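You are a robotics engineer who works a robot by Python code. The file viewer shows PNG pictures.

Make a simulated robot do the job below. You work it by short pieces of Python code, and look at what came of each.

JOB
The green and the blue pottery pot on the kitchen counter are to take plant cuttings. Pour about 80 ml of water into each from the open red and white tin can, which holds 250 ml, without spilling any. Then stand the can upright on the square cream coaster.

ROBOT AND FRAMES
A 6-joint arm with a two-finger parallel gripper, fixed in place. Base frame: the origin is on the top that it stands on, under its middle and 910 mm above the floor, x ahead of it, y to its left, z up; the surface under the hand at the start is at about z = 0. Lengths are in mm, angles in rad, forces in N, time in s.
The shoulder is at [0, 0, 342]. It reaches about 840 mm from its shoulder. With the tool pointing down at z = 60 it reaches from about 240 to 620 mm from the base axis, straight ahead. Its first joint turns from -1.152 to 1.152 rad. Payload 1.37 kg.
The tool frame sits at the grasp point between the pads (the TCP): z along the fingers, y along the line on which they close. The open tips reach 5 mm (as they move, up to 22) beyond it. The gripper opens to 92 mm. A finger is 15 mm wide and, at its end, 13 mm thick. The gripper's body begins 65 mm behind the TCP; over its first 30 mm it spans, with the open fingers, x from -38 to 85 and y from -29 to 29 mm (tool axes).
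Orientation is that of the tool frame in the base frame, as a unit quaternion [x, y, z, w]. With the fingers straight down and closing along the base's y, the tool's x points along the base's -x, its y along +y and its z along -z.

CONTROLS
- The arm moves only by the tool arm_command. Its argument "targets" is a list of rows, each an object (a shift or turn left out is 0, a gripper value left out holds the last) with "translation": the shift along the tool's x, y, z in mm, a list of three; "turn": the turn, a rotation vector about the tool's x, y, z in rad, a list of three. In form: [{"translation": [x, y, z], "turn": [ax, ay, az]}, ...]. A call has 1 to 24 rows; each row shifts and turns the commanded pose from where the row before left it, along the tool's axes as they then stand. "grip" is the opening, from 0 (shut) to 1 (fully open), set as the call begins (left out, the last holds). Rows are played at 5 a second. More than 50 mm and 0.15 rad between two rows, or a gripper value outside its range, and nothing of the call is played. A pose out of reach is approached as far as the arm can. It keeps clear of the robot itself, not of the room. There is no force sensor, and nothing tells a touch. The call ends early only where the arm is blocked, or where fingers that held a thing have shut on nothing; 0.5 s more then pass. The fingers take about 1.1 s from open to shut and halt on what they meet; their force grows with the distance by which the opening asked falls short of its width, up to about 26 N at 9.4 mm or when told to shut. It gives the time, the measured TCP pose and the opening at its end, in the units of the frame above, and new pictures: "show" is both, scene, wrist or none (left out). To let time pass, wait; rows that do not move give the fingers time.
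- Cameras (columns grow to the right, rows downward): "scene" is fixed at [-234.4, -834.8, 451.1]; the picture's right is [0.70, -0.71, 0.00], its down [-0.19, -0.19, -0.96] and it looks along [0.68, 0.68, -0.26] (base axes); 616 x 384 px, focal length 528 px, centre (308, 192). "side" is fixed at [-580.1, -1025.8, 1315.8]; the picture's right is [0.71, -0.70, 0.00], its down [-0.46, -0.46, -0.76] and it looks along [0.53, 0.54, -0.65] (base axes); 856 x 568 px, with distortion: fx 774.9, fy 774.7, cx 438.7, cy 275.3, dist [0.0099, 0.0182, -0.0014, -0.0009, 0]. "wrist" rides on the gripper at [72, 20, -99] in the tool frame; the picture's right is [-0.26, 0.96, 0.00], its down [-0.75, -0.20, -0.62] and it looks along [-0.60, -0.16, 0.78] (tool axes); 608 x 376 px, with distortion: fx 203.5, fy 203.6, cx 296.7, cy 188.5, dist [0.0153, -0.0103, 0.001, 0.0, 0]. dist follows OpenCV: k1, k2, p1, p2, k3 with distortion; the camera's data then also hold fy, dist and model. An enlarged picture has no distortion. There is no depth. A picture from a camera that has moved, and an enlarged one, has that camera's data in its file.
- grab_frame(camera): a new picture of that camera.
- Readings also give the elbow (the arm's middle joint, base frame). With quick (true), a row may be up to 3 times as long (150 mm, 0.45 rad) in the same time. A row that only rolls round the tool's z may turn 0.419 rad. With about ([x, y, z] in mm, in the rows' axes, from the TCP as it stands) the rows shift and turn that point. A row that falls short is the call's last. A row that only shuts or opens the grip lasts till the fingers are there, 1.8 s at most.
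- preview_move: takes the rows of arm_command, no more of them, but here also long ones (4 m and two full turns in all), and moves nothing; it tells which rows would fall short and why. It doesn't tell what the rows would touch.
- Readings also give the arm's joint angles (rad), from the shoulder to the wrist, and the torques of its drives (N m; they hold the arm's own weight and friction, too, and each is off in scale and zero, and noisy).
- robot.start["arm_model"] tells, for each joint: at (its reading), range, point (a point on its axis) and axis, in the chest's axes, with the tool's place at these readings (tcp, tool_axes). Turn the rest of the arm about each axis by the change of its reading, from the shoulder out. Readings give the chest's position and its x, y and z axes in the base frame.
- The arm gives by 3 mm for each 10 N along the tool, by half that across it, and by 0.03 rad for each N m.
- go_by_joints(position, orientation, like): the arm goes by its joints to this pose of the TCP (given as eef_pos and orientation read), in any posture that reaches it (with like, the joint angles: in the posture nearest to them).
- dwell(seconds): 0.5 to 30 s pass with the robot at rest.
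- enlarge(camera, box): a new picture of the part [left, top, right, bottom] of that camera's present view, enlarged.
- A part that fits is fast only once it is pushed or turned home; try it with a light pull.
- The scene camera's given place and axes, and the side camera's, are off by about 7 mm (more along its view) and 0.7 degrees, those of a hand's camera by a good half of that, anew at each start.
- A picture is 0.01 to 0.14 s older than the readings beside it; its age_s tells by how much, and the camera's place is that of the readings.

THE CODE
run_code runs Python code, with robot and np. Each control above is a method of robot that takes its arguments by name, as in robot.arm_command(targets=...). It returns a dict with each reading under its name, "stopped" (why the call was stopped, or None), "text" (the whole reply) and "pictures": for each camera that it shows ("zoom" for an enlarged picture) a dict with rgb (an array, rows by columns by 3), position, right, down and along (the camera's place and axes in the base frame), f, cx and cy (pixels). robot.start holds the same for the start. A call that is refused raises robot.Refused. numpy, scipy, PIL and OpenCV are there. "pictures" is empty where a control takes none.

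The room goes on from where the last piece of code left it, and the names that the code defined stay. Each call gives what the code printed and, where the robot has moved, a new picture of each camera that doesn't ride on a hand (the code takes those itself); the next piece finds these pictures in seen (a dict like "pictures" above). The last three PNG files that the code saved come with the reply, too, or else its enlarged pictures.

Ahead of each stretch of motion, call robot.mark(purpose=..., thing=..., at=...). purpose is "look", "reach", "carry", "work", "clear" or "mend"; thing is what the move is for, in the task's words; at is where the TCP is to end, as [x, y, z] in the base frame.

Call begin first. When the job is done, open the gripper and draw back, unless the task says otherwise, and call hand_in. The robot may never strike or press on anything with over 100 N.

Request:
begin()

```text
The code runs in /workdir/runs/start0.
t: 0.0
eef_pos: [341.3, -135.3, 328.2]
orientation: [-0.001, 1.0, -0.001, 0.0]
opening: 92.1
joint angles: [0.379, 0.284, 0.0, 1.972, 0.0, 0.885, -0.379]
joint torques: [0.0, -7.96, -0.47, -2.82, 0.13, -0.03, -0.07]
elbow: [124.2, -48.9, 675.0]
chest position: [0.2, 0.4, 341.9]
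chest axes: [[1.0, 0.0, 0.0], [0.0, 1.0, 0.0], [0.0, 0.0, 1.0]]
at 0 s; pictures: scene, side
```

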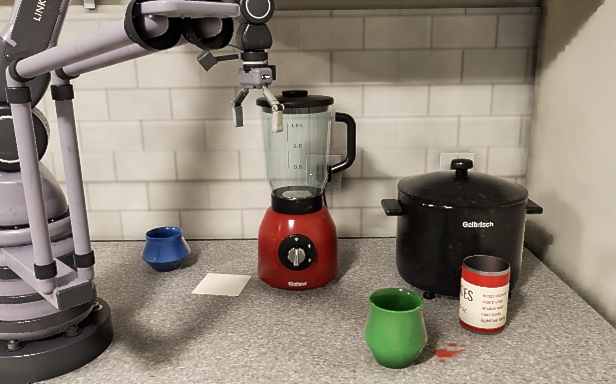

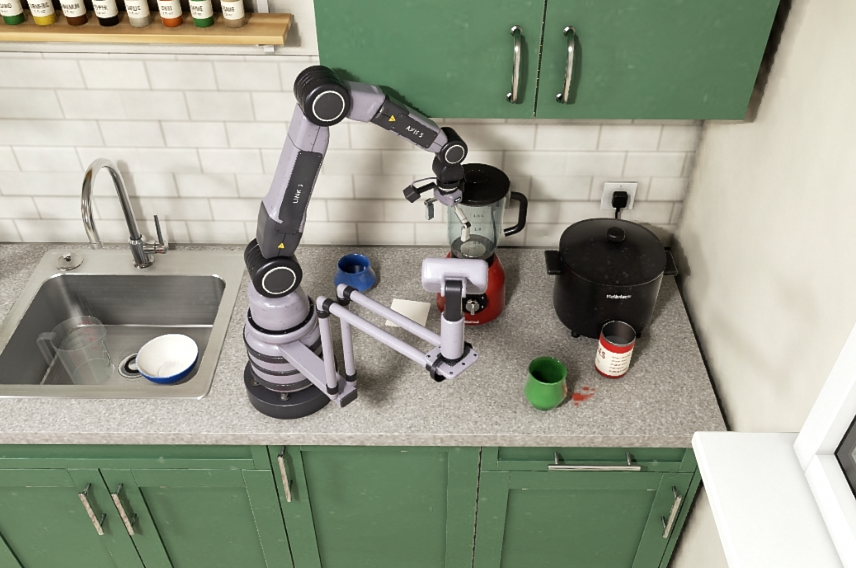

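```python
import json
s=robot.start
print({k:(v if k!='pictures' else list(v)) for k,v in s.items()})
for k,p in s['pictures'].items():
    print(k,{a:b for a,b in p.items() if a!='rgb'})
from PIL import Image
w=robot.grab_frame(camera='wrist')
print(w['text'])
p=w['pictures']['wrist'];print({a:b for a,b in p.items() if a!='rgb'})
Image.fromarray(p['rgb']).resize((1216,752),Image.LANCZOS).save('w0.png')
z=robot.enlarge(camera='scene',box=[340,230,540,380])
print({a:b for a,b in z['pictures']['zoom'].items() if a!='rgb'},z['pictures']['zoom']['rgb'].shape)
Image.fromarray(z['pictures']['zoom']['rgb']).save('z1.png')
z2=robot.enlarge(camera='side',box=[500,300,660,425])
print({a:b for a,b in z2['pictures']['zoom'].items() if a!='rgb'},z2['pictures']['zoom']['rgb'].shape)
Image.fromarray(z2['pictures']['zoom']['rgb']).save('z2.png')
```

```text
{'stopped': None, 'text': 't: 0.0\neef_pos: [341.3, -135.3, 328.2]\norientation: [-0.001, 1.0, -0.001, 0.0]\nopening: 92.1\njoint angles: [0.379, 0.284, 0.0, 1.972, 0.0, 0.885, -0.379]\njoint torques: [0.0, -7.96, -0.47, -2.82, 0.13, -0.03, -0.07]\nelbow: [124.2, -48.9, 675.0]\nchest position: [0.2, 0.4, 341.9]\nchest axes: [[1.0, 0.0, 0.0], [0.0, 1.0, 0.0], [0.0, 0.0, 1.0]]', 't': 0.0, 'eef_pos': [341.3, -135.3, 328.2], 'orientation': [-0.001, 1.0, -0.001, 0.0], 'opening': 92.1, 'joint angles': [0.379, 0.284, 0.0, 1.972, 0.0, 0.885, -0.379], 'joint torques': [0.0, -7.96, -0.47, -2.82, 0.13, -0.03, -0.07], 'elbow': [124.2, -48.9, 675.0], 'chest position': [0.2, 0.4, 341.9], 'chest axes': [[1.0, 0.0, 0.0], [0.0, 1.0, 0.0], [0.0, 0.0, 1.0]], 'pictures': ['scene', 'wrist', 'side'], 'arm_model': {'at': [0.37874, 0.28501, 0.0, 1.97222, -0.00035, 0.88453, -0.37821], 'range': [[-1.11701, 1.11701], [-1.46608, 2.05949], [0.0, 0.0], [0.03491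, 2.56563], [-2.86234, 2.86234], [-2.00713, 2.00713], [-3.00197, 3.00197]], 'point': [[0.0, 0.0, -122.0], [0.0, 0.0, 0.0], [28.1, -11.2, 103.2], [120.8, -48.1, 335.4], [203.5, -81.0, 301.9], [341.2, -135.7, 180.5], [341.1, -135.7, 112.5]], 'axis': [[0.0, 0.0, -1.0], [0.3697, 0.9292, 0.0], [0.0, 0.0, 0.0], [0.3697, 0.9292, 0.0], [0.7187, -0.286, -0.6337], [0.3695, 0.9292, -0.0003], [-0.0002, -0.0002, -1.0]], 'slides': [False, False, False, False, False, False, False], 'tcp': [341.1, -135.8, -13.5], 'tool_axes': [[-1.0, 0.0003, 0.0002], [0.0003, 1.0, -0.0002], [-0.0002, -0.0002, -1.0]]}}
scene {'position': array([-234.4, -834.8,  451.1]), 'right': array([ 0.7047, -0.7095,  0.    ]), 'down': array([-0.1876, -0.1863, -0.9644]), 'along': array([ 0.6843,  0.6796, -0.2644]), 'f': 527.5, 'cx': 308.0, 'cy': 192.0, 'age_s': 0.045}
wrist {'position': array([ 269.5, -116. ,  426.7]), 'right': array([ 2.616e-01,  9.652e-01, -7.000e-04]), 'down': array([ 0.754 , -0.204 ,  0.6244]), 'along': array([ 0.6026, -0.1638, -0.7811]), 'f': 203.5, 'cx': 296.7, 'cy': 188.5, 'fy': 203.6, 'dist': array([ 0.0153, -0.0103,  0.001 ,  0.    ,  0.    ]), 'model': 'radial', 'age_s': 0.03}
side {'position': array([ -580.1, -1025.8,  1315.8]), 'right': array([ 0.7098, -0.7044,  0.    ]), 'down': array([-0.4585, -0.4619, -0.7592]), 'along': array([ 0.5348,  0.5389, -0.6508]), 'f': 774.9, 'cx': 438.7, 'cy': 275.3, 'fy': 774.7, 'dist': array([ 0.0099,  0.0182, -0.0014, -0.0009,  0.    ]), 'model': 'radial', 'age_s': 0.03}
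taken
{'position': array([ 269.5, -116. ,  426.7]), 'right': array([ 2.616e-01,  9.652e-01, -7.000e-04]), 'down': array([ 0.754 , -0.204 ,  0.6244]), 'along': array([ 0.6026, -0.1638, -0.7811]), 'f': 203.5, 'cx': 296.7, 'cy': 188.5, 'fy': 203.6, 'dist': array([ 0.0153, -0.0103,  0.001 ,  0.    ,  0.    ]), 'model': 'radial', 'age_s': 0.03}
{'position': array([-234.4, -834.8,  451.1]), 'right': array([ 0.7047, -0.7095,  0.    ]), 'down': array([-0.1876, -0.1863, -0.9644]), 'along': array([ 0.6843,  0.6796, -0.2644]), 'f': 1350.4, 'cx': -29.9, 'cy': -97.3, 'age_s': 0.045} (384, 616, 3)
{'position': array([ -580.1, -1025.8,  1315.8]), 'right': array([ 0.7098, -0.7044,  0.    ]), 'down': array([-0.4585, -0.4619, -0.7592]), 'along': array([ 0.5348,  0.5389, -0.6508]), 'f': 3522.4, 'cx': -214.4, 'cy': -112.5, 'age_s': 0.03} (569, 856, 3)
at 0 s; pictures: w0.png, z1.png, z2.png
```

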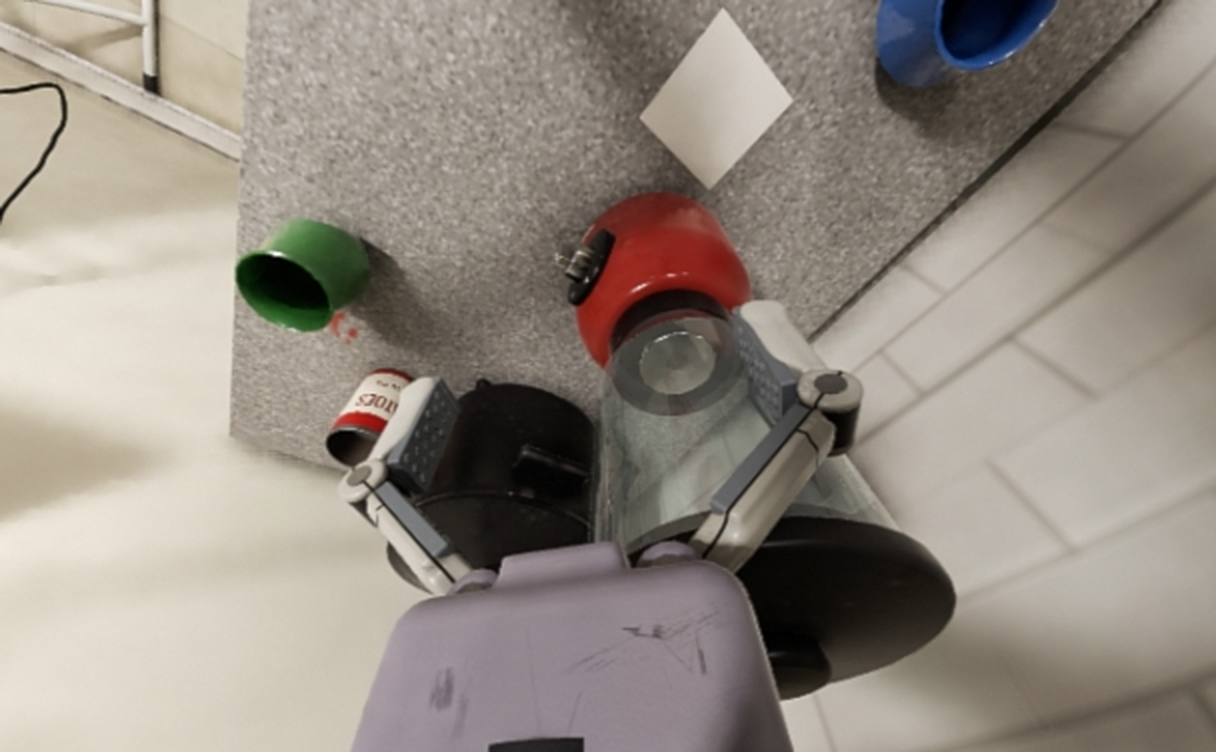

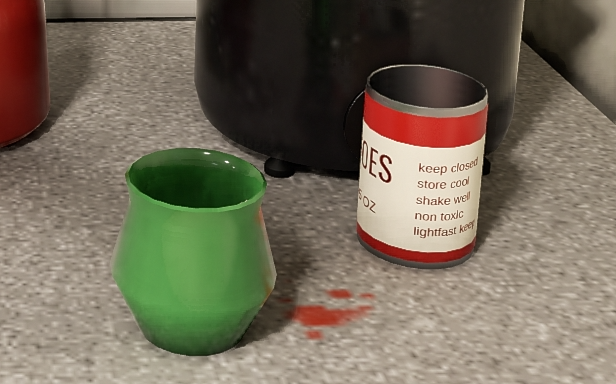

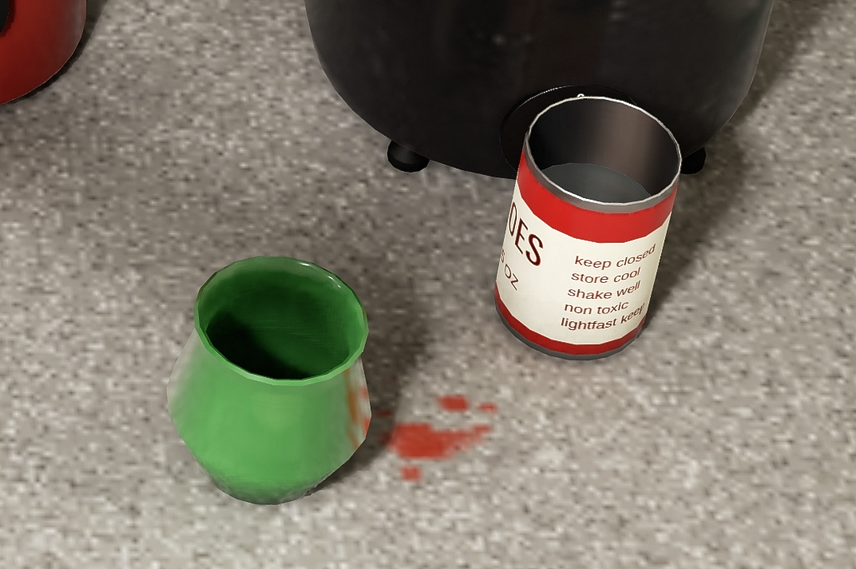

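```python
Z={}
def zoom(name,cam,box,up=1):
    z=robot.enlarge(camera=cam,box=box)['pictures']['zoom']
    Z[name]=z
    im=Image.fromarray(z['rgb'])
    if up!=1: im=im.resize((im.width*up,im.height*up),Image.LANCZOS)
    im.save(name+'.png');return z
Z['z1']=z['pictures']['zoom'];Z['z2']=z2['pictures']['zoom']
zoom('z3','scene',[120,210,280,310])
zoom('z4','side',[315,240,455,335])
zoom('z5','side',[230,150,580,430]);
```

```text
at 0 s; pictures: z3.png, z4.png, z5.png
```

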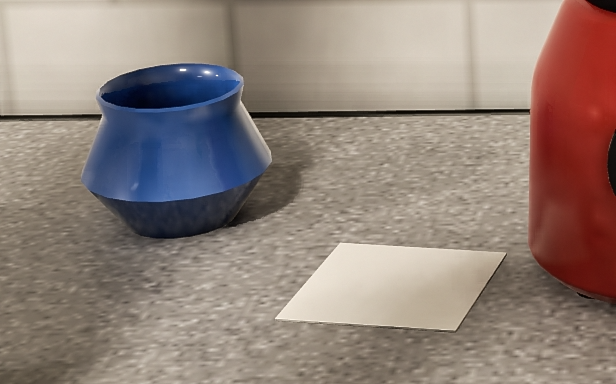

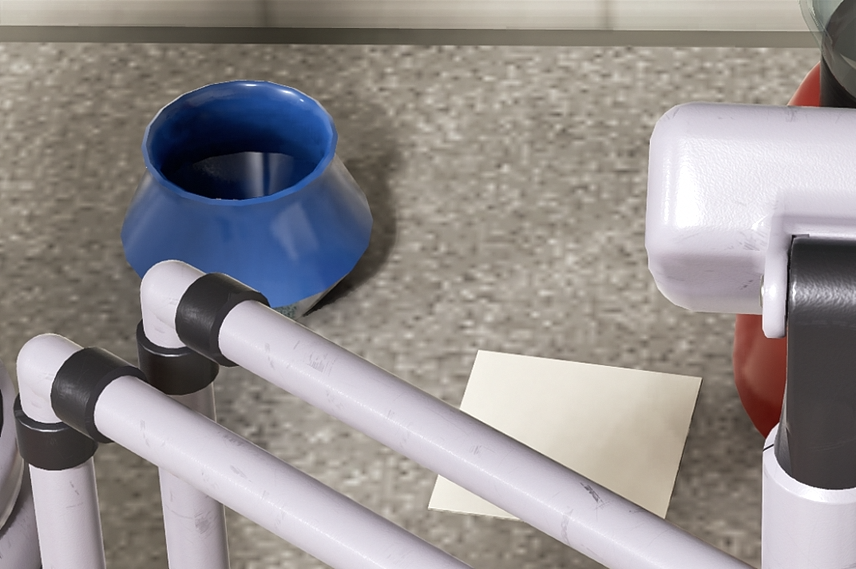

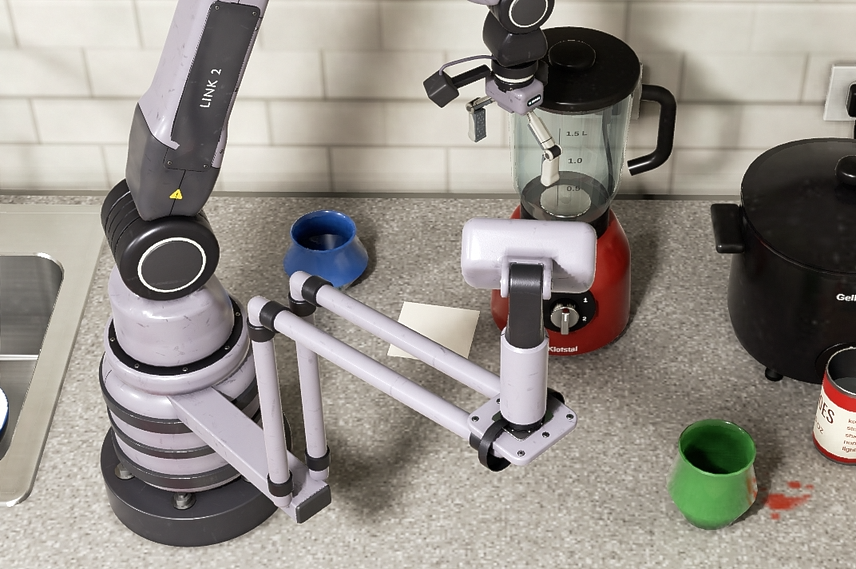

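```python
import cv2
from scipy.spatial.transform import Rotation as Rot
from scipy.optimize import least_squares
np.set_printoptions(precision=1,suppress=True)
def camR(p): return np.array([p['right'],p['down'],p['along']])
def ray(p,u,v):
    K=np.array([[p['f'],0,p['cx']],[0,p.get('fy',p['f']),p['cy']],[0,0,1]])
    xy=cv2.undistortPoints(np.array([[[u,v]]],float),K,np.array(p.get('dist',np.zeros(5)),float))[0,0]
    d=camR(p).T@np.array([xy[0],xy[1],1]);return np.array(p['position'],float),d/np.linalg.norm(d)
def proj(p,X):
    X=np.atleast_2d(np.array(X,float));c=(X-p['position'])@camR(p).T
    K=np.array([[p['f'],0,p['cx']],[0,p.get('fy',p['f']),p['cy']],[0,0,1]])
    return cv2.projectPoints(c,np.zeros(3),np.zeros(3),K,np.array(p.get('dist',np.zeros(5)),float))[0][:,0]
def onz(p,u,v,z=0):
    o,d=ray(p,u,v);return o+d*(z-o[2])/d[2]
def tri(*obs):
    A=np.zeros((3,3));b=np.zeros(3);rs=[ray(*o) for o in obs]
    for o,d in rs:
        M=np.eye(3)-np.outer(d,d);A+=M;b+=M@o
    X=np.linalg.solve(A,b)
    return X,[round(float(np.linalg.norm(np.cross(X-o,d))),1) for o,d in rs]
W0=w['pictures']['wrist'];SC=s['pictures']['scene'];SD=s['pictures']['side']
print('coaster')
for a,b,c in [((340,243),(479,350),(793,100)),((507,252),(702,377),(710,189)),((456,331),None,(641,118)),((275,319),(429,508),(723,8))]:
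    obs=[(Z['z3'],*a),(W0,c[0]/2,c[1]/2)]+([(Z['z4'],*b)] if b else [])
    print(tri(*obs),[onz(*o,1) for o in obs])
print('can rim',tri((Z['z1'],427,89),(Z['z2'],603,150),(W0,358/2,447/2)),tri((Z['z1'],427,89),(Z['z2'],603,150)))
print('green rim',tri((Z['z1'],196,179),(Z['z2'],281,320),(W0,284/2,291/2)))
print('blue rim',tri((Z['z3'],170,87),(Z['z4'],240,142)))
print('blender top',tri((SC,294,92),(SD,483,170)))
print('cooker knob',tri((SC,461,161),(SD,616,231)))
print('cooker handle L',tri((SC,390,205),(SD,552,262)), 'R',tri((SC,533,207),(SD,671,262)))
print('bracket corner',tri((SC,17,72),(SD,322,303)),tri((SC,60,75),(SD,342,291)))
print('bracket low',tri((SC,47,271),(SD,333,391)),tri((SC,84,260),(SD,351,378)))
print('finger tips',tri((SC,238,126),(SD,431,219)),tri((SC,278,131),(SD,465,240)))
print('wall',onz(SC,100,240),onz(SC,380,237),onz(SD,300,246),onz(SD,660,249),onz(SD,725,430),onz(SD,300,432))
```

```text
coaster
(array([350.5,  54.8,  -3.8]), [12.0, 11.0, 21.7]) [array([334.8,  20.7,   1. ]), array([346.9,  41.5,   1. ]), array([356.3,  79.1,   1. ])]
(array([403.7, -24.6,  -0.1]), [13.2, 9.2, 20.8]) [array([390.7, -52.1,   1. ]), array([400.9, -34. ,   1. ]), array([411.2,   1. ,   1. ])]
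(array([327.6, -87.4, -10.5]), [0.7, 0.7]) [array([ 314.2, -106.3,    1. ]), array([325.5, -87.8,   1. ])]
(array([272. ,  -1.8,  -1.8]), [12.8, 10.0, 21.0]) [array([259.2, -32.4,   1. ]), array([270.8, -12.6,   1. ]), array([278. ,  22.9,   1. ])]
can rim (array([ 542.2, -464. ,  113.8]), [14.1, 15.9, 3.8]) (array([ 576.2, -447.1,   90.7]), [12.5, 12.5])
green rim (array([ 359.3, -416.5,   99.9]), [13.9, 15.0, 3.9])
blue rim (array([351.7, 223.1,  33.7]), [2.0, 2.0])
blender top (array([524. , -47.8, 363.9]), [4.6, 4.6])
cooker knob (array([ 715.6, -312.5,  231. ]), [9.2, 9.2])
cooker handle L (array([ 620.6, -212.2,  136.7]), [8.8, 8.8]) R (array([ 817.4, -420.4,  138. ]), [14.4, 14.4])
bracket corner (array([ -40.9, -200.8,  425.8]), [1.0, 1.0]) (array([   5.7, -196.3,  420.8]), [1.1, 1.1])
bracket low (array([ -36.2, -191.5,  189.1]), [0.9, 0.9]) (array([   9.3, -190.5,  189.5]), [0.7, 0.7])
finger tips (array([370.2, -47. , 308.9]), [2.0, 2.0]) (array([ 370.1, -154.1,  310.7]), [5.1, 5.1])
wall [264.4 372.4   0. ] [760.4 -97.2  -0. ] [319.1 417.2   0. ] [1004.8 -281.9    0. ] [ 576.4 -719.9    0. ] [-64.6 -91.    0. ]
at 0 s; pictures: none, as the robot has not moved
```

```python
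zoom('g1','scene',[190,40,350,140],2)
zoom('g2','side',[385,160,513,245],2)
zoom('w1','wrist',[100,95,260,245],2);
```

```text
at 0 s; pictures: g1.png, g2.png, w1.png
```

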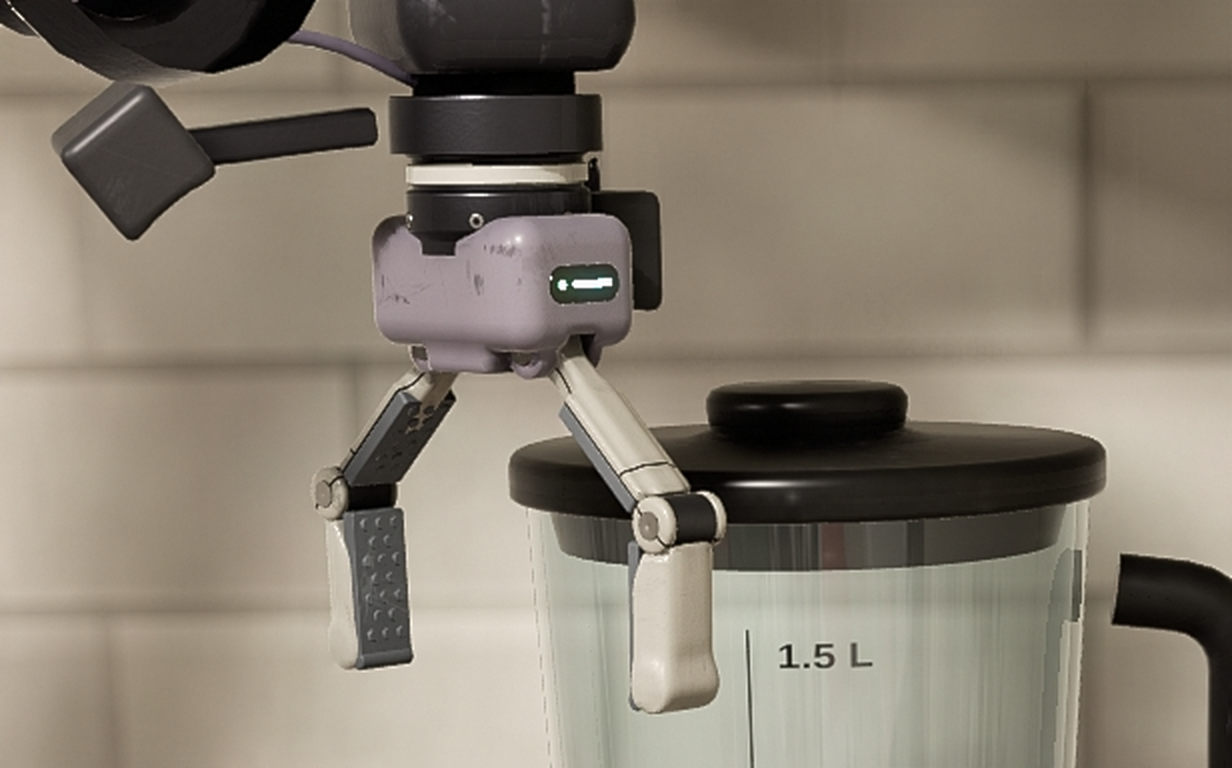

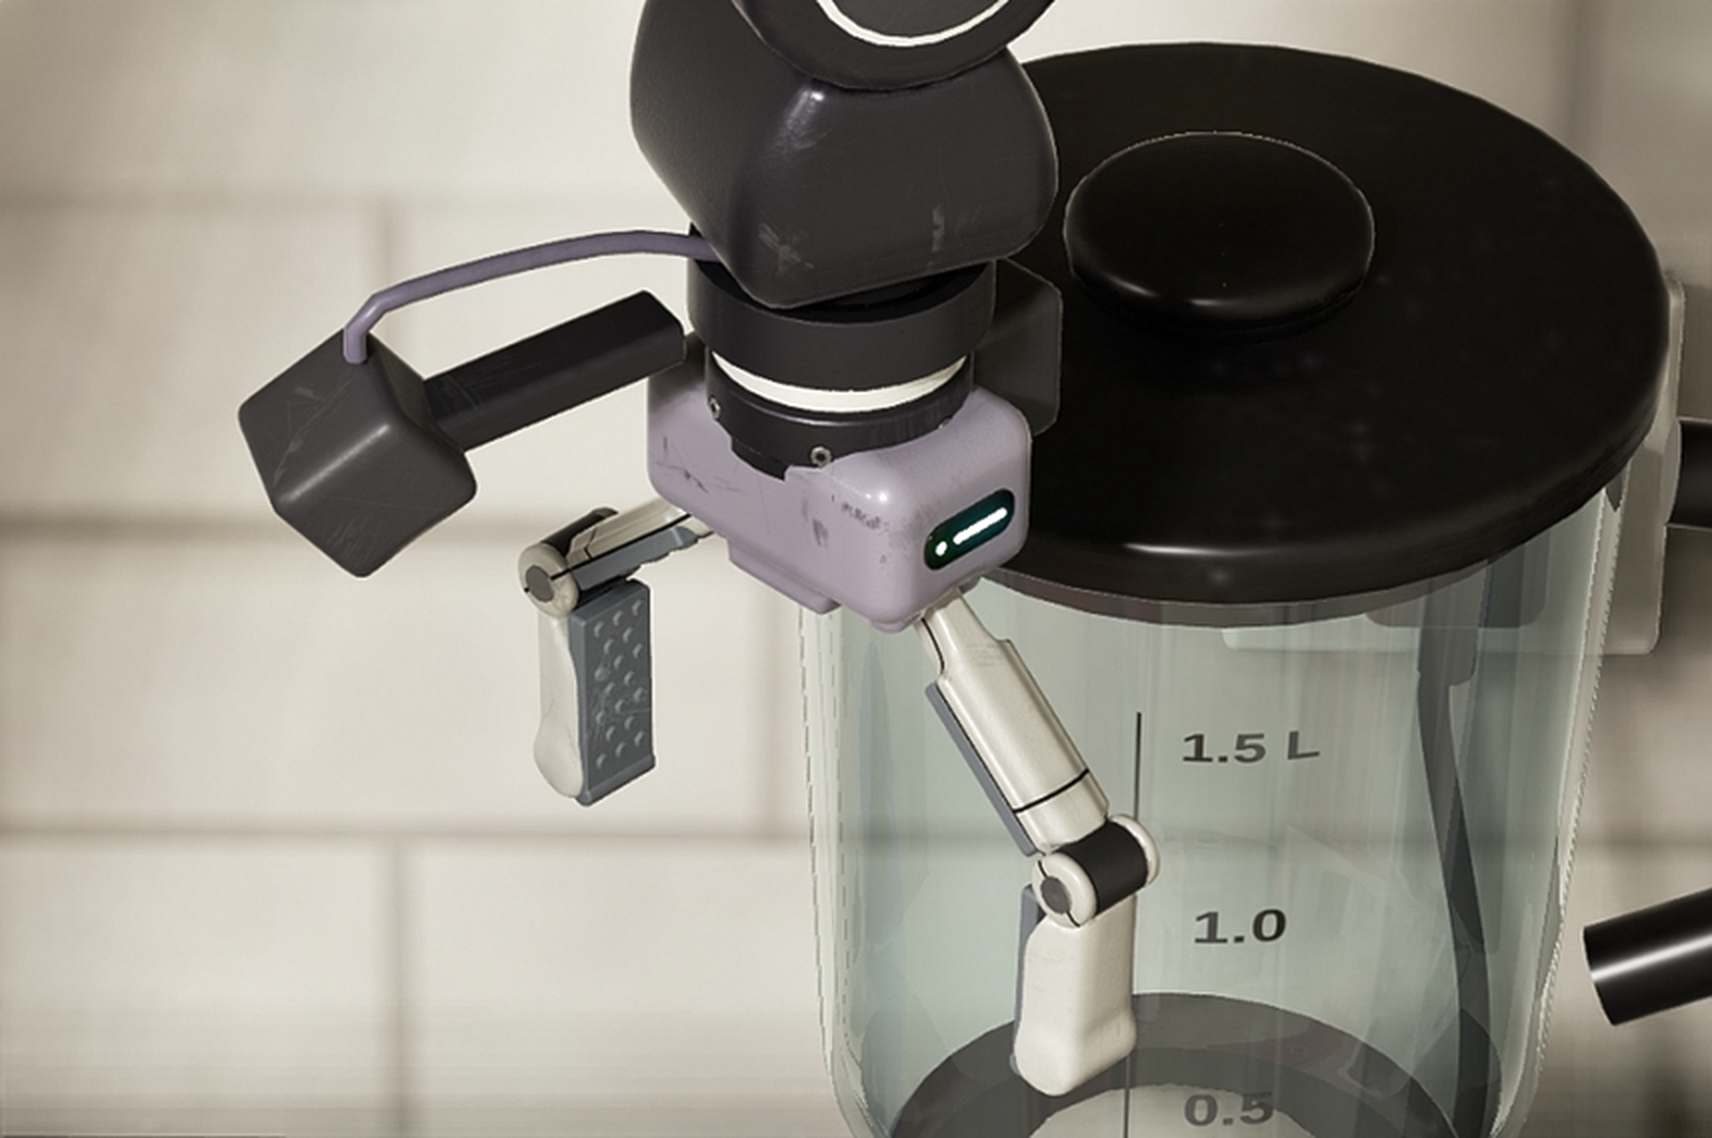

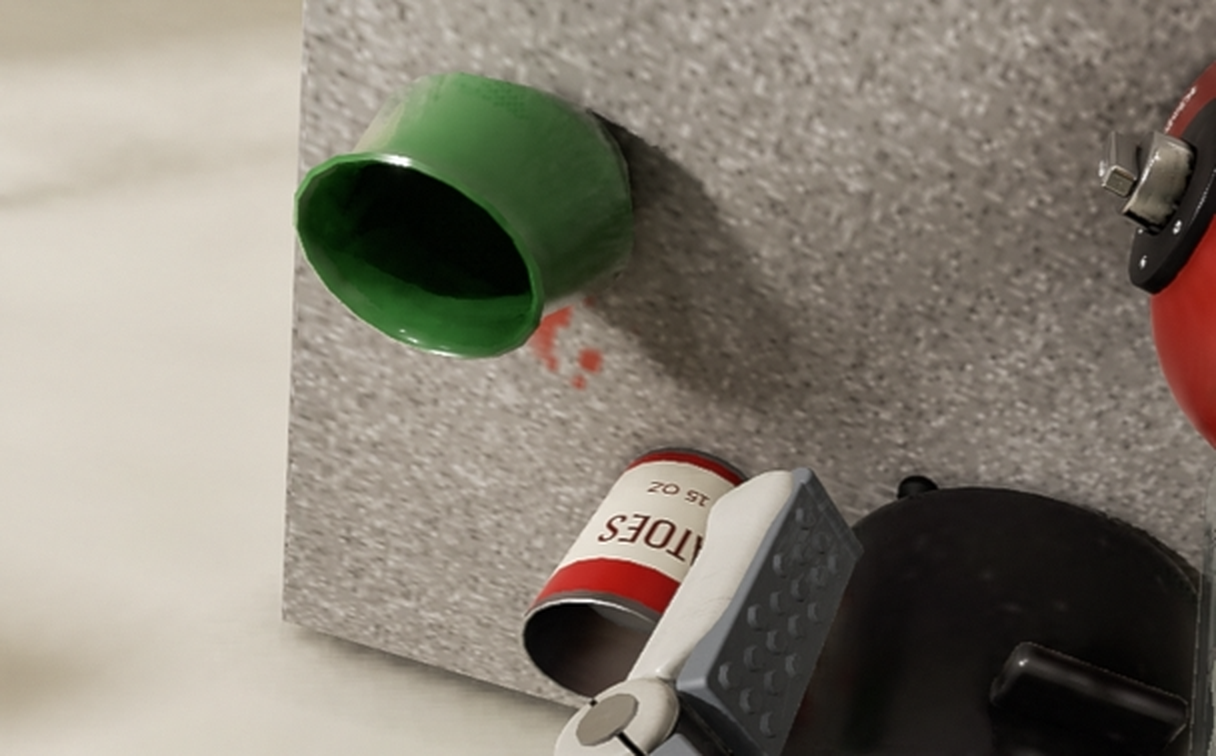

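```python
zoom('w2','wrist',[305,0,535,140],2)
zoom('c2','side',[560,310,680,390],2)
zoom('c1','scene',[425,248,545,340],2);
```

```text
at 0 s; pictures: w2.png, c2.png, c1.png
```

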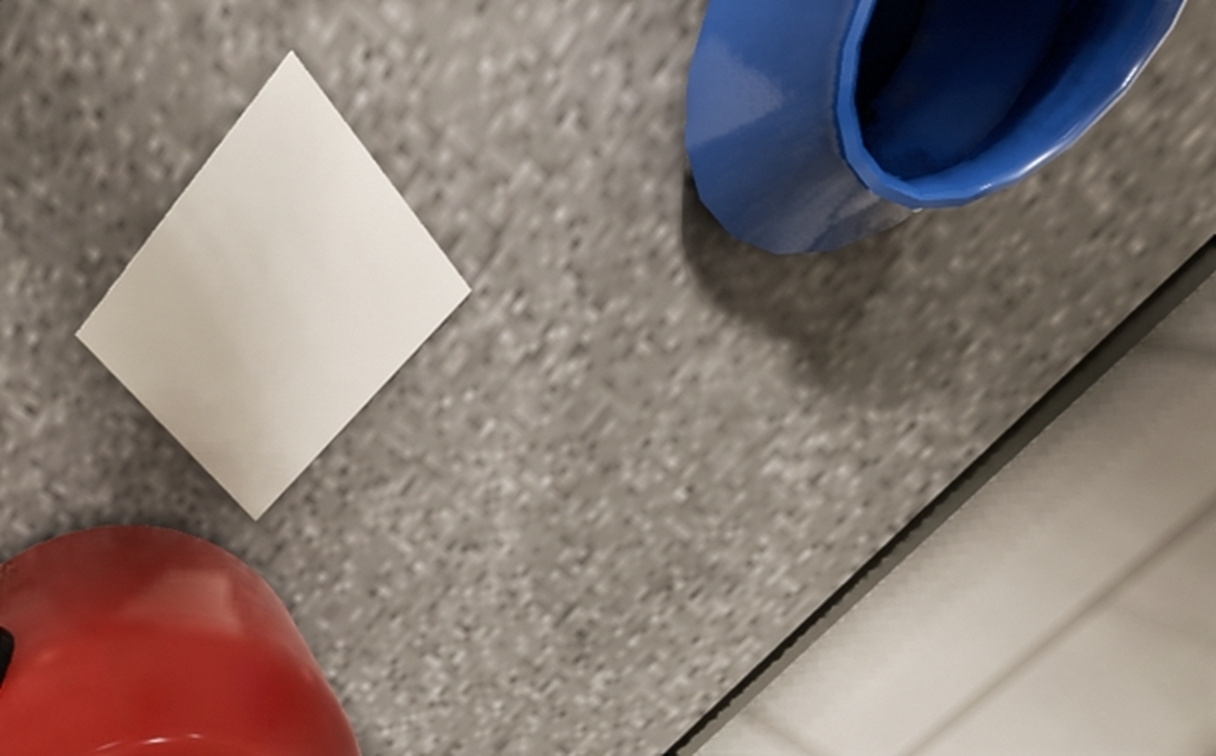

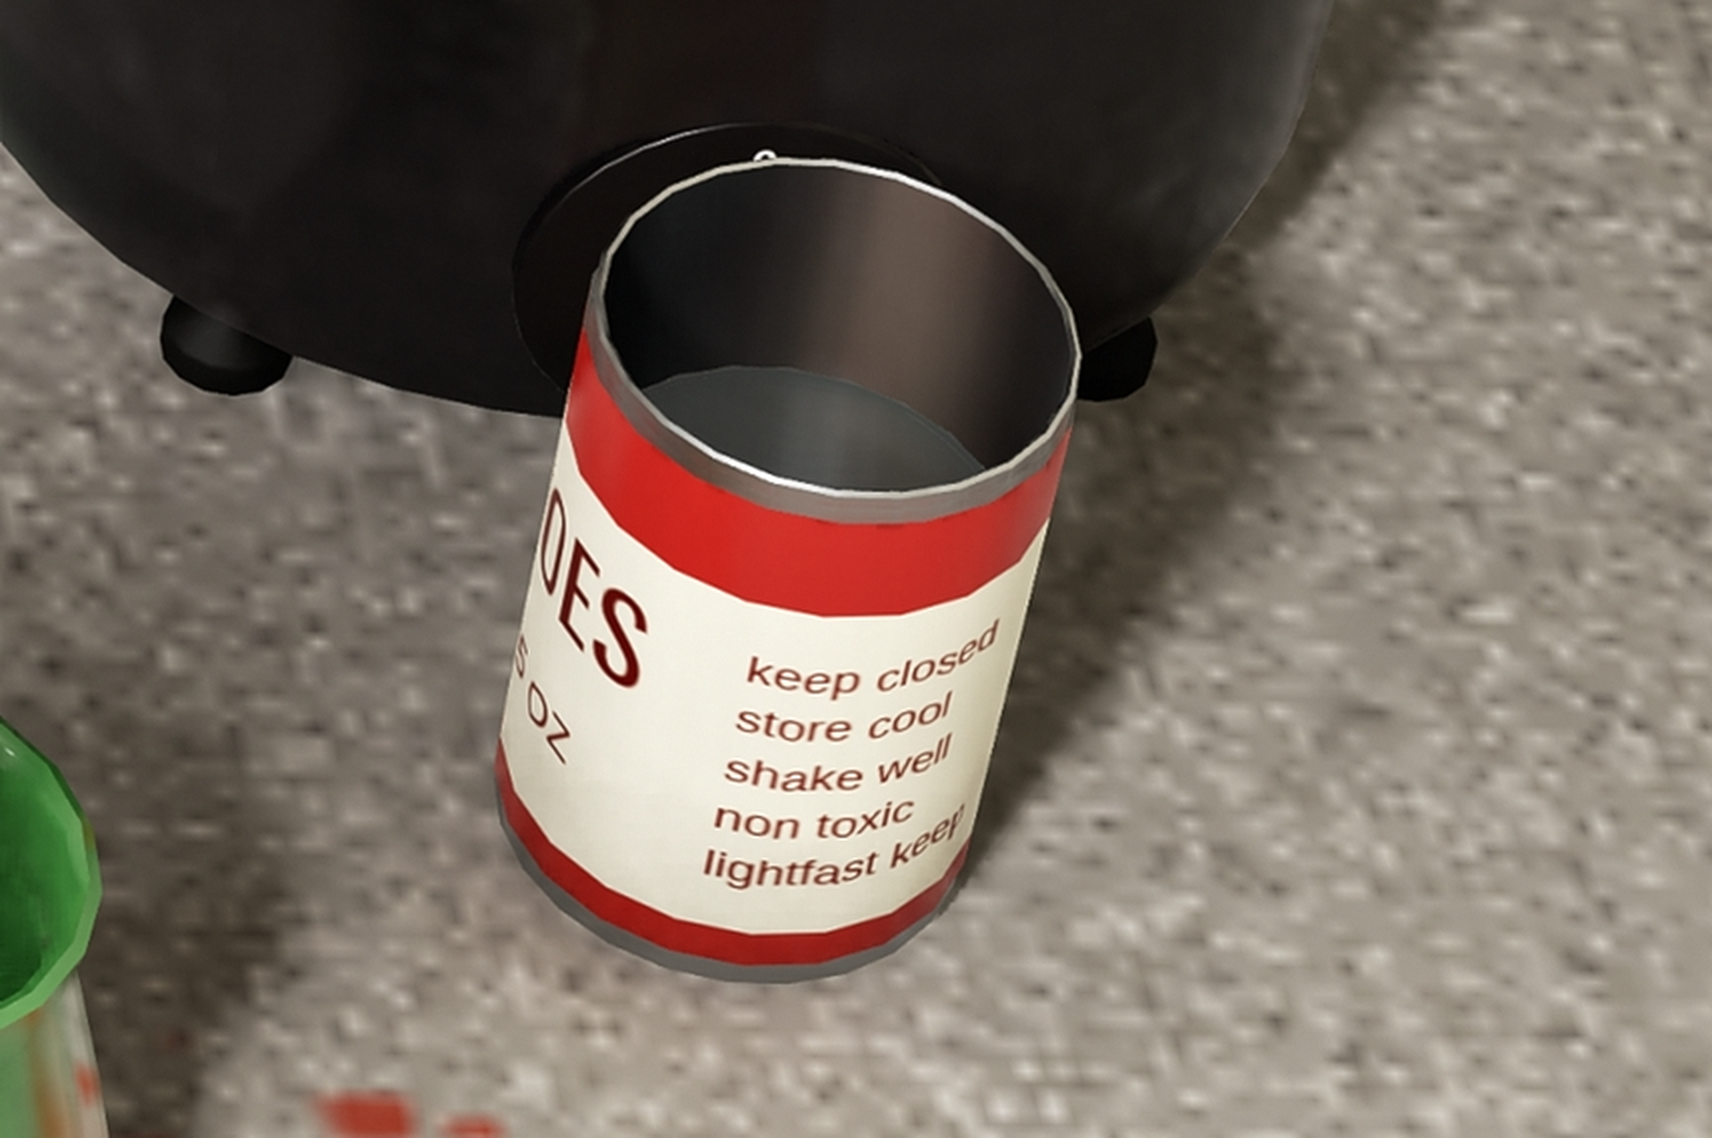

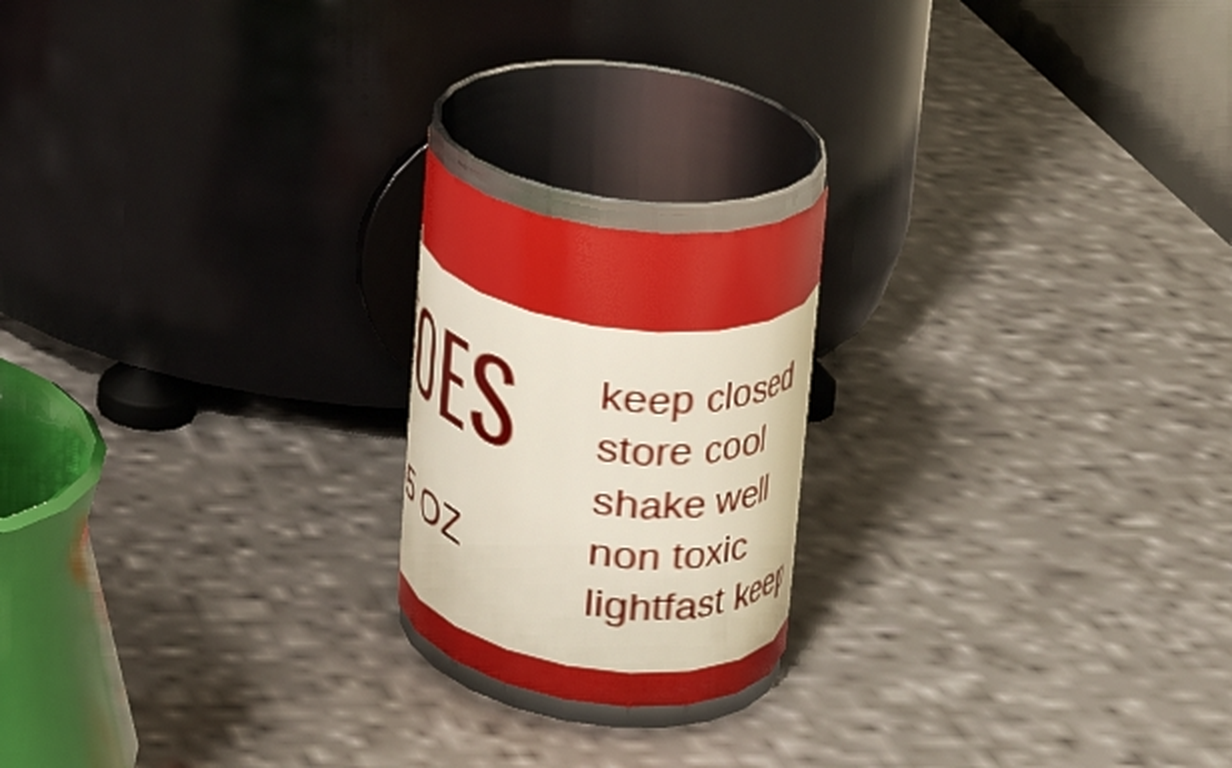

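```python
zoom('w3','wrist',[150,130,450,315],2)
zoom('b2','side',[190,220,400,425],2)
zoom('b1','scene',[0,270,180,384],2);
```

```text
at 0 s; pictures: w3.png, b2.png, b1.png
```

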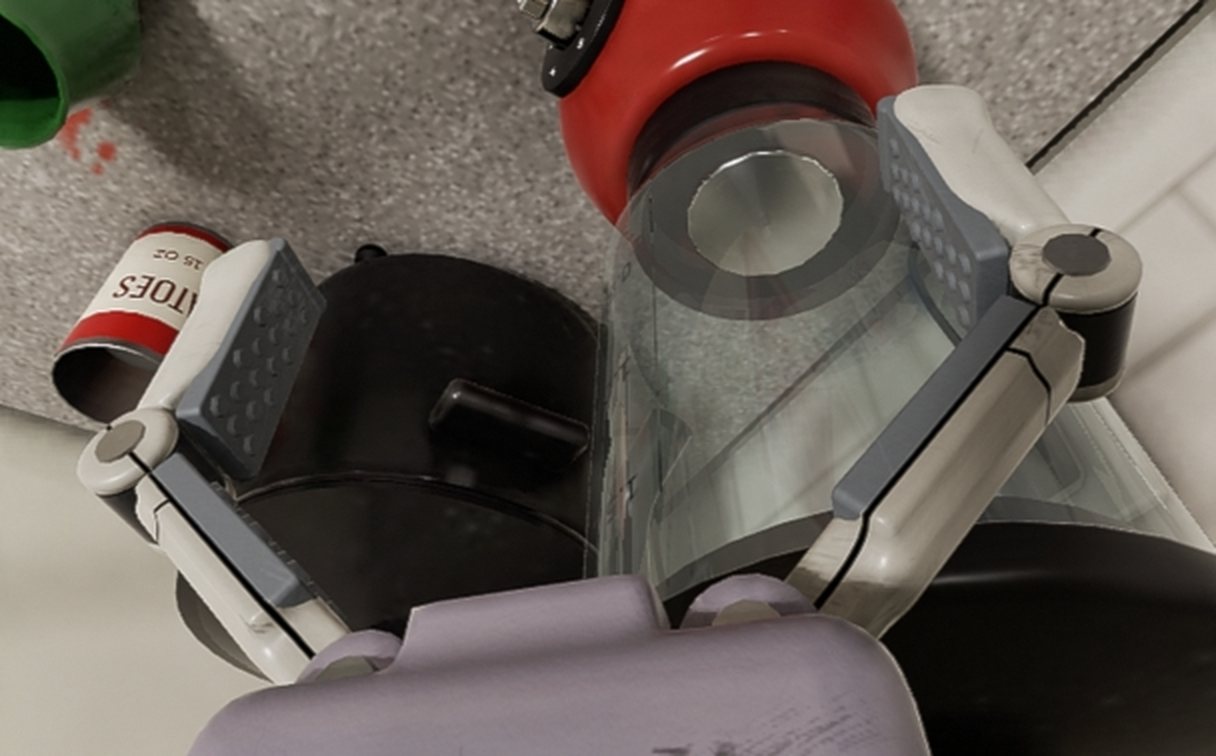

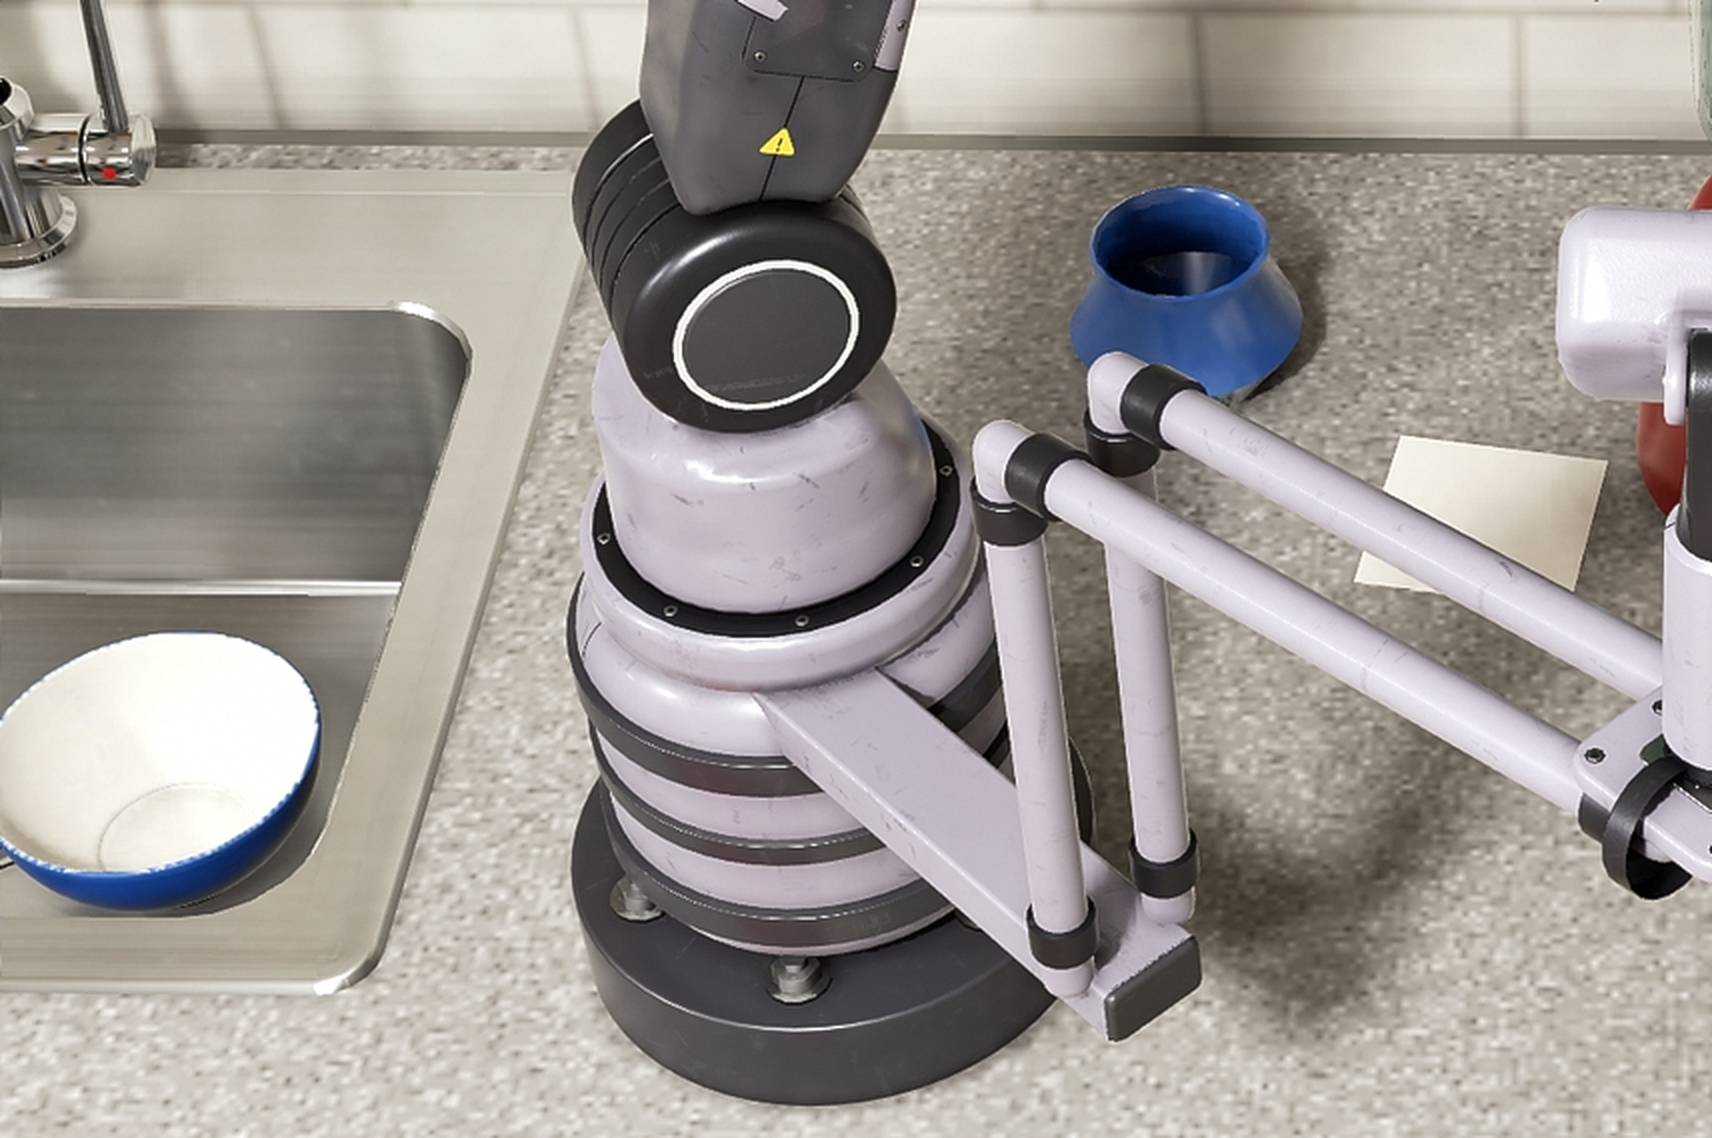

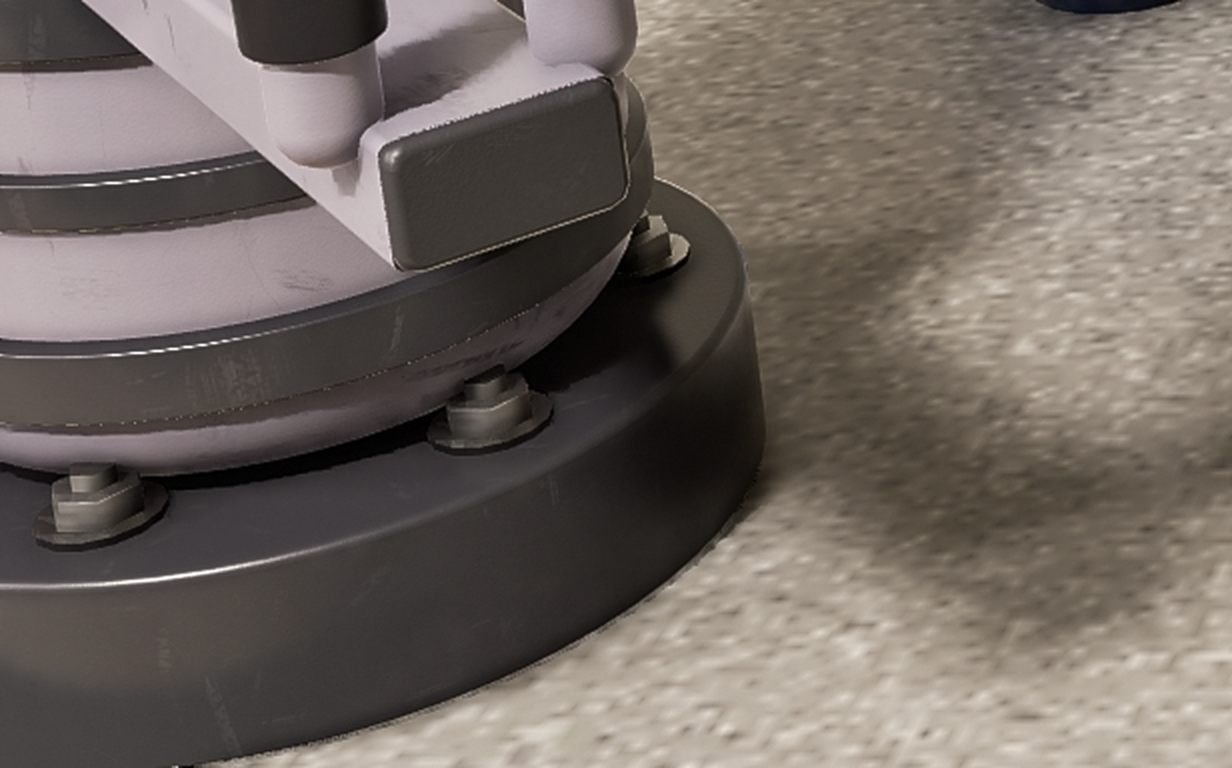

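```python
CAMOF={'z1':'sc','z3':'sc','g1':'sc','c1':'sc','b1':'sc','z2':'sd','z4':'sd','z5':'sd','g2':'sd','c2':'sd','b2':'sd','w1':'w','w2':'w','w3':'w'}
SCL={k:(1 if k[0]=='z' else 2) for k in CAMOF}
def corr(p,d):
    q=dict(p);R=camR(p)
    q['position']=np.array(p['position'])+R.T@d[:3]
    R2=Rot.from_rotvec(d[3:]).as_matrix().T@R
    q['right'],q['down'],q['along']=R2
    return q
def pj(p,X):
    c=(np.atleast_2d(X)-p['position'])@camR(p).T
    return np.c_[p['f']*c[:,0]/c[:,2]+p['cx'],p.get('fy',p['f'])*c[:,1]/c[:,2]+p['cy']]
P0=np.array([341.2,-135.5,328.3]);R0=np.diag([-1.,1,-1])
par={'sc':np.zeros(6),'sd':np.zeros(6),'w':np.zeros(6),
 'piv':np.array([9,52,-38.]),'tip':np.array([7.5,46,5.]),'coa':np.array([340,0,95,0.7,1.]),
 'S1':np.array([450,-450.]),'S2':np.array([460,-460.]),'LZ':np.array([510,-460,30.]),'LS':np.array([510,-460,60.]),'BL':np.array([450,-100,320.]),
 'base':np.array([105.]),'sh':np.array([60.]),'scr':np.array([70,220.]),
 'can':np.array([545,-460,38,108.]),'grn':np.array([360,-416,40,100.]),'blu':np.array([300,200,40,80.])}
def coaster(P):
    x,y,L,a,zz=P['coa'];return [np.array([x+L/2**.5*np.cos(a+np.pi/4-k*np.pi/2),y+L/2**.5*np.sin(a+np.pi/4-k*np.pi/2),zz]) for k in range(4)]
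PTS=[(lambda P:P0+R0@P['piv'],{'g1':(323,493),'g2':(539,582),'w3':(1076,254)},1.5),
(lambda P:P0+R0@(P['piv']*[1,-1,1]),{'g1':(647,525),'g2':(1054,894),'w3':(120,440)},1.5),
(lambda P:P0+R0@(P['tip']),{'g1':(358,668),'g2':(586,805),'w3':(880,100)},3),
(lambda P:P0+R0@(P['tip']*[-1,1,1]),{'g1':(412,662),'g2':(655,767)},3),
(lambda P:P0+R0@(P['tip']*[1,-1,1]),{'w3':(283,239)},3),
(lambda P:P0+R0@(P['tip']*[-1,-1,1]),{'w3':(325,301)},3),
(lambda P:coaster(P)[0],{'z3':(340,243),'z4':(479,350),'w2':(471,290)},1),
(lambda P:coaster(P)[1],{'z3':(507,252),'z4':(702,377),'w2':(256,521)},1),
(lambda P:coaster(P)[2],{'z3':(456,331),'w2':(76,333)},1),
(lambda P:coaster(P)[3],{'z3':(275,319),'z4':(429,508),'w2':(292,50)},1),
(lambda P:np.r_[P['S1'],0],{'z1':(340,294),'z2':(454,404),'w1':(590,361)},1.5),
(lambda P:np.r_[P['S2'],0],{'z1':(367,296),'z2':(488,408),'w1':(579,382)},1.5),
(lambda P:P['LZ'],{'c1':(460,543),'c2':(567,763),'w1':(650,483)},1.5),
(lambda P:P['LS'],{'c1':(494,400),'c2':(622,640),'w1':(610,529)},1.5),
(lambda P:P['BL'],{'g1':(747,630),'g2':(1139,713)},1),
(lambda P:np.array([0,0,342])-P['sh'][0]*np.array([.3697,.9292,0]),{'b2':(766,335)},1.5)]
CIR=[(lambda P:(0,0,P['base'][0],0),{'b1':[(250,757),(450,700),(600,627),(700,550),(750,490)],'b2':[(810,1104),(700,1087),(620,1030),(920,1087),(1020,1030)]},3),
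(lambda P:(0,0,*P['scr']),{'b2':[(603,539),(670,610),(802,621),(917,561),(947,470)]},1),
(lambda P:P['can'],{'c2':[(780,158),(900,175),(1000,224),(1055,280),(1081,355),(1060,425),(1003,474),(900,496),(800,489),(700,452),(630,390),(596,310),(600,260),(640,205),(720,168)],
 'c1':[(600,60),(520,63),(450,88),(430,125),(470,168),(560,197),(680,205),(780,194),(822,160),(810,120),(750,90),(680,70)],'w1':[(524,630),(545,603),(600,599),(650,616),(535,665),(580,695)]},2),
(lambda P:(*P['can'][:3],0),{'c1':[(402,625),(440,675),(520,710),(620,726),(720,715),(775,680)],'c2':[(500,830),(540,900),(620,955),(700,978),(780,983),(860,968),(940,915)]},2),
(lambda P:P['grn'],{'z1':[(125,178),(150,155),(190,148),(240,158),(267,182),(250,203),(205,212),(150,200)],'z2':[(195,310),(215,272),(270,256),(330,271),(368,322),(350,366),(295,385),(230,366)],'w1':[(295,210),(330,160),(400,155),(480,190),(540,280),(530,335),(470,358),(380,335),(320,280)]},3),
(lambda P:P['blu'],{'z3':[(96,97),(125,73),(185,63),(230,68),(244,82),(220,101),(160,113),(112,109)],'z4':[(143,148),(170,101),(245,80),(310,97),(337,135),(310,185),(240,206),(172,190)],'w2':[(855,10),(835,100),(850,170),(915,209),(1000,190),(1100,120),(1180,15)]},3)]
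PRI=[lambda P:P['sc']/[5,5,8,.009,.009,.009],lambda P:P['sd']/[5,5,8,.009,.009,.009],lambda P:P['w']/[3,3,4,.005,.005,.005],
 lambda P:(P['tip']-[7.5,46,5])/[.5,.7,1],lambda P:(P['coa'][4:]-1)/1]
th=np.linspace(0,2*np.pi,181)
def circ(c): return np.c_[c[0]+c[2]*np.cos(th),c[1]+c[2]*np.sin(th),np.full_like(th,c[3])]
def polyd(uv,pts):
    a=uv[:-1];e=uv[1:]-a;out=[]
    for q in pts:
        t=np.clip(((q-a)*e).sum(1)/(e*e).sum(1),0,1);d=q-(a+e*t[:,None]);i=np.argmin((d*d).sum(1))
        out.append((e[i,0]*d[i,1]-e[i,1]*d[i,0])/np.linalg.norm(e[i]))
    return np.array(out)
def solve(verbose=True):
    global par
    keys=list(par);ix=np.cumsum([0]+[len(par[k]) for k in keys])
    un=lambda x:{k:x[ix[i]:ix[i+1]] for i,k in enumerate(keys)}
    def res(x,show=False):
        P=un(x);C={k:corr(Z[k],P[c]) for k,c in CAMOF.items()};r=[]
        for f,o,sg in PTS:
            X=f(P)
            for k,uv in o.items():
                r.append((pj(C[k],X)[0]-np.array(uv)/SCL[k])/sg)
                if show and abs(r[-1]).max()>1.5:print('pt',k,uv,r[-1]*sg)
        for f,o,sg in CIR:
            c=f(P);X=circ(c) if np.ndim(c)==1 else c
            for k,uv in o.items():
                r.append(polyd(pj(C[k],X),np.array(uv)/SCL[k])/sg)
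                if show and abs(r[-1]).max()>1.2:print('cir',k,r[-1]*sg)
        for f in PRI:r.append(f(P))
        return np.concatenate(r)
    x0=np.concatenate([par[k] for k in keys])
    so=least_squares(res,x0,x_scale='jac');par=un(so.x)
    sd=un(np.sqrt(np.diag(np.linalg.pinv(so.jac.T@so.jac))))
    res(so.x,True);print('cost',so.cost,len(so.fun))
    with np.printoptions(precision=3):
        for k in keys:print(k,par[k],'+-',sd[k].round(3))
solve()
```

```text
cir c1 [ 0.5  0.2 -1.4  1.4  3.5  1.8 -1.3 -0.5 -1.3  2.1  0.6  0.6]
cir w1 [-2.5 -0.3  0.3  0.8 -0.8 -0.3]
cir c2 [ 0.5  2.8  2.  -0.1 -0.9 -0.5  1.9]
cost 18.8330698742118 209
sc [ 0.294 -3.827  2.224  0.003 -0.006  0.011] +- [2.476 2.154 1.582 0.002 0.003 0.001]
sd [-1.175  4.832 -1.221 -0.008  0.007 -0.005] +- [3.301 3.148 2.608 0.002 0.002 0.002]
w [ 2.012 -0.935 -2.612  0.004  0.004  0.003] +- [0.446 0.683 0.721 0.002 0.003 0.002]
piv [  9.049  55.583 -34.991] +- [0.597 0.33  0.713]
tip [ 7.442 46.542  4.49 ] +- [0.344 0.448 0.798]
coa [333.521 -17.914  94.623   0.617   0.645] +- [0.912 0.886 0.306 0.003 0.727]
S1 [ 450.651 -466.321] +- [1.436 1.088]
S2 [ 460.255 -479.424] +- [1.471 1.1  ]
LZ [ 507.681 -456.726   30.618] +- [1.616 1.08  0.955]
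LS [ 506.616 -462.127   63.78 ] +- [1.546 1.042 0.891]
BL [ 409.065 -137.733  329.052] +- [1.023 0.924 0.889]
base [101.469] +- [1.312]
sh [47.088] +- [2.073]
scr [ 62.936 221.254] +- [0.492 1.489]
can [ 543.691 -466.89    36.965  109.975] +- [1.426 0.975 0.175 0.41 ]
grn [ 358.991 -420.227   39.95    96.145] +- [1.23  0.957 0.41  0.814]
blu [305.247 146.827  40.301  77.436] +- [1.249 1.596 0.394 1.405]
at 0 s; pictures: none, as the robot has not moved
```

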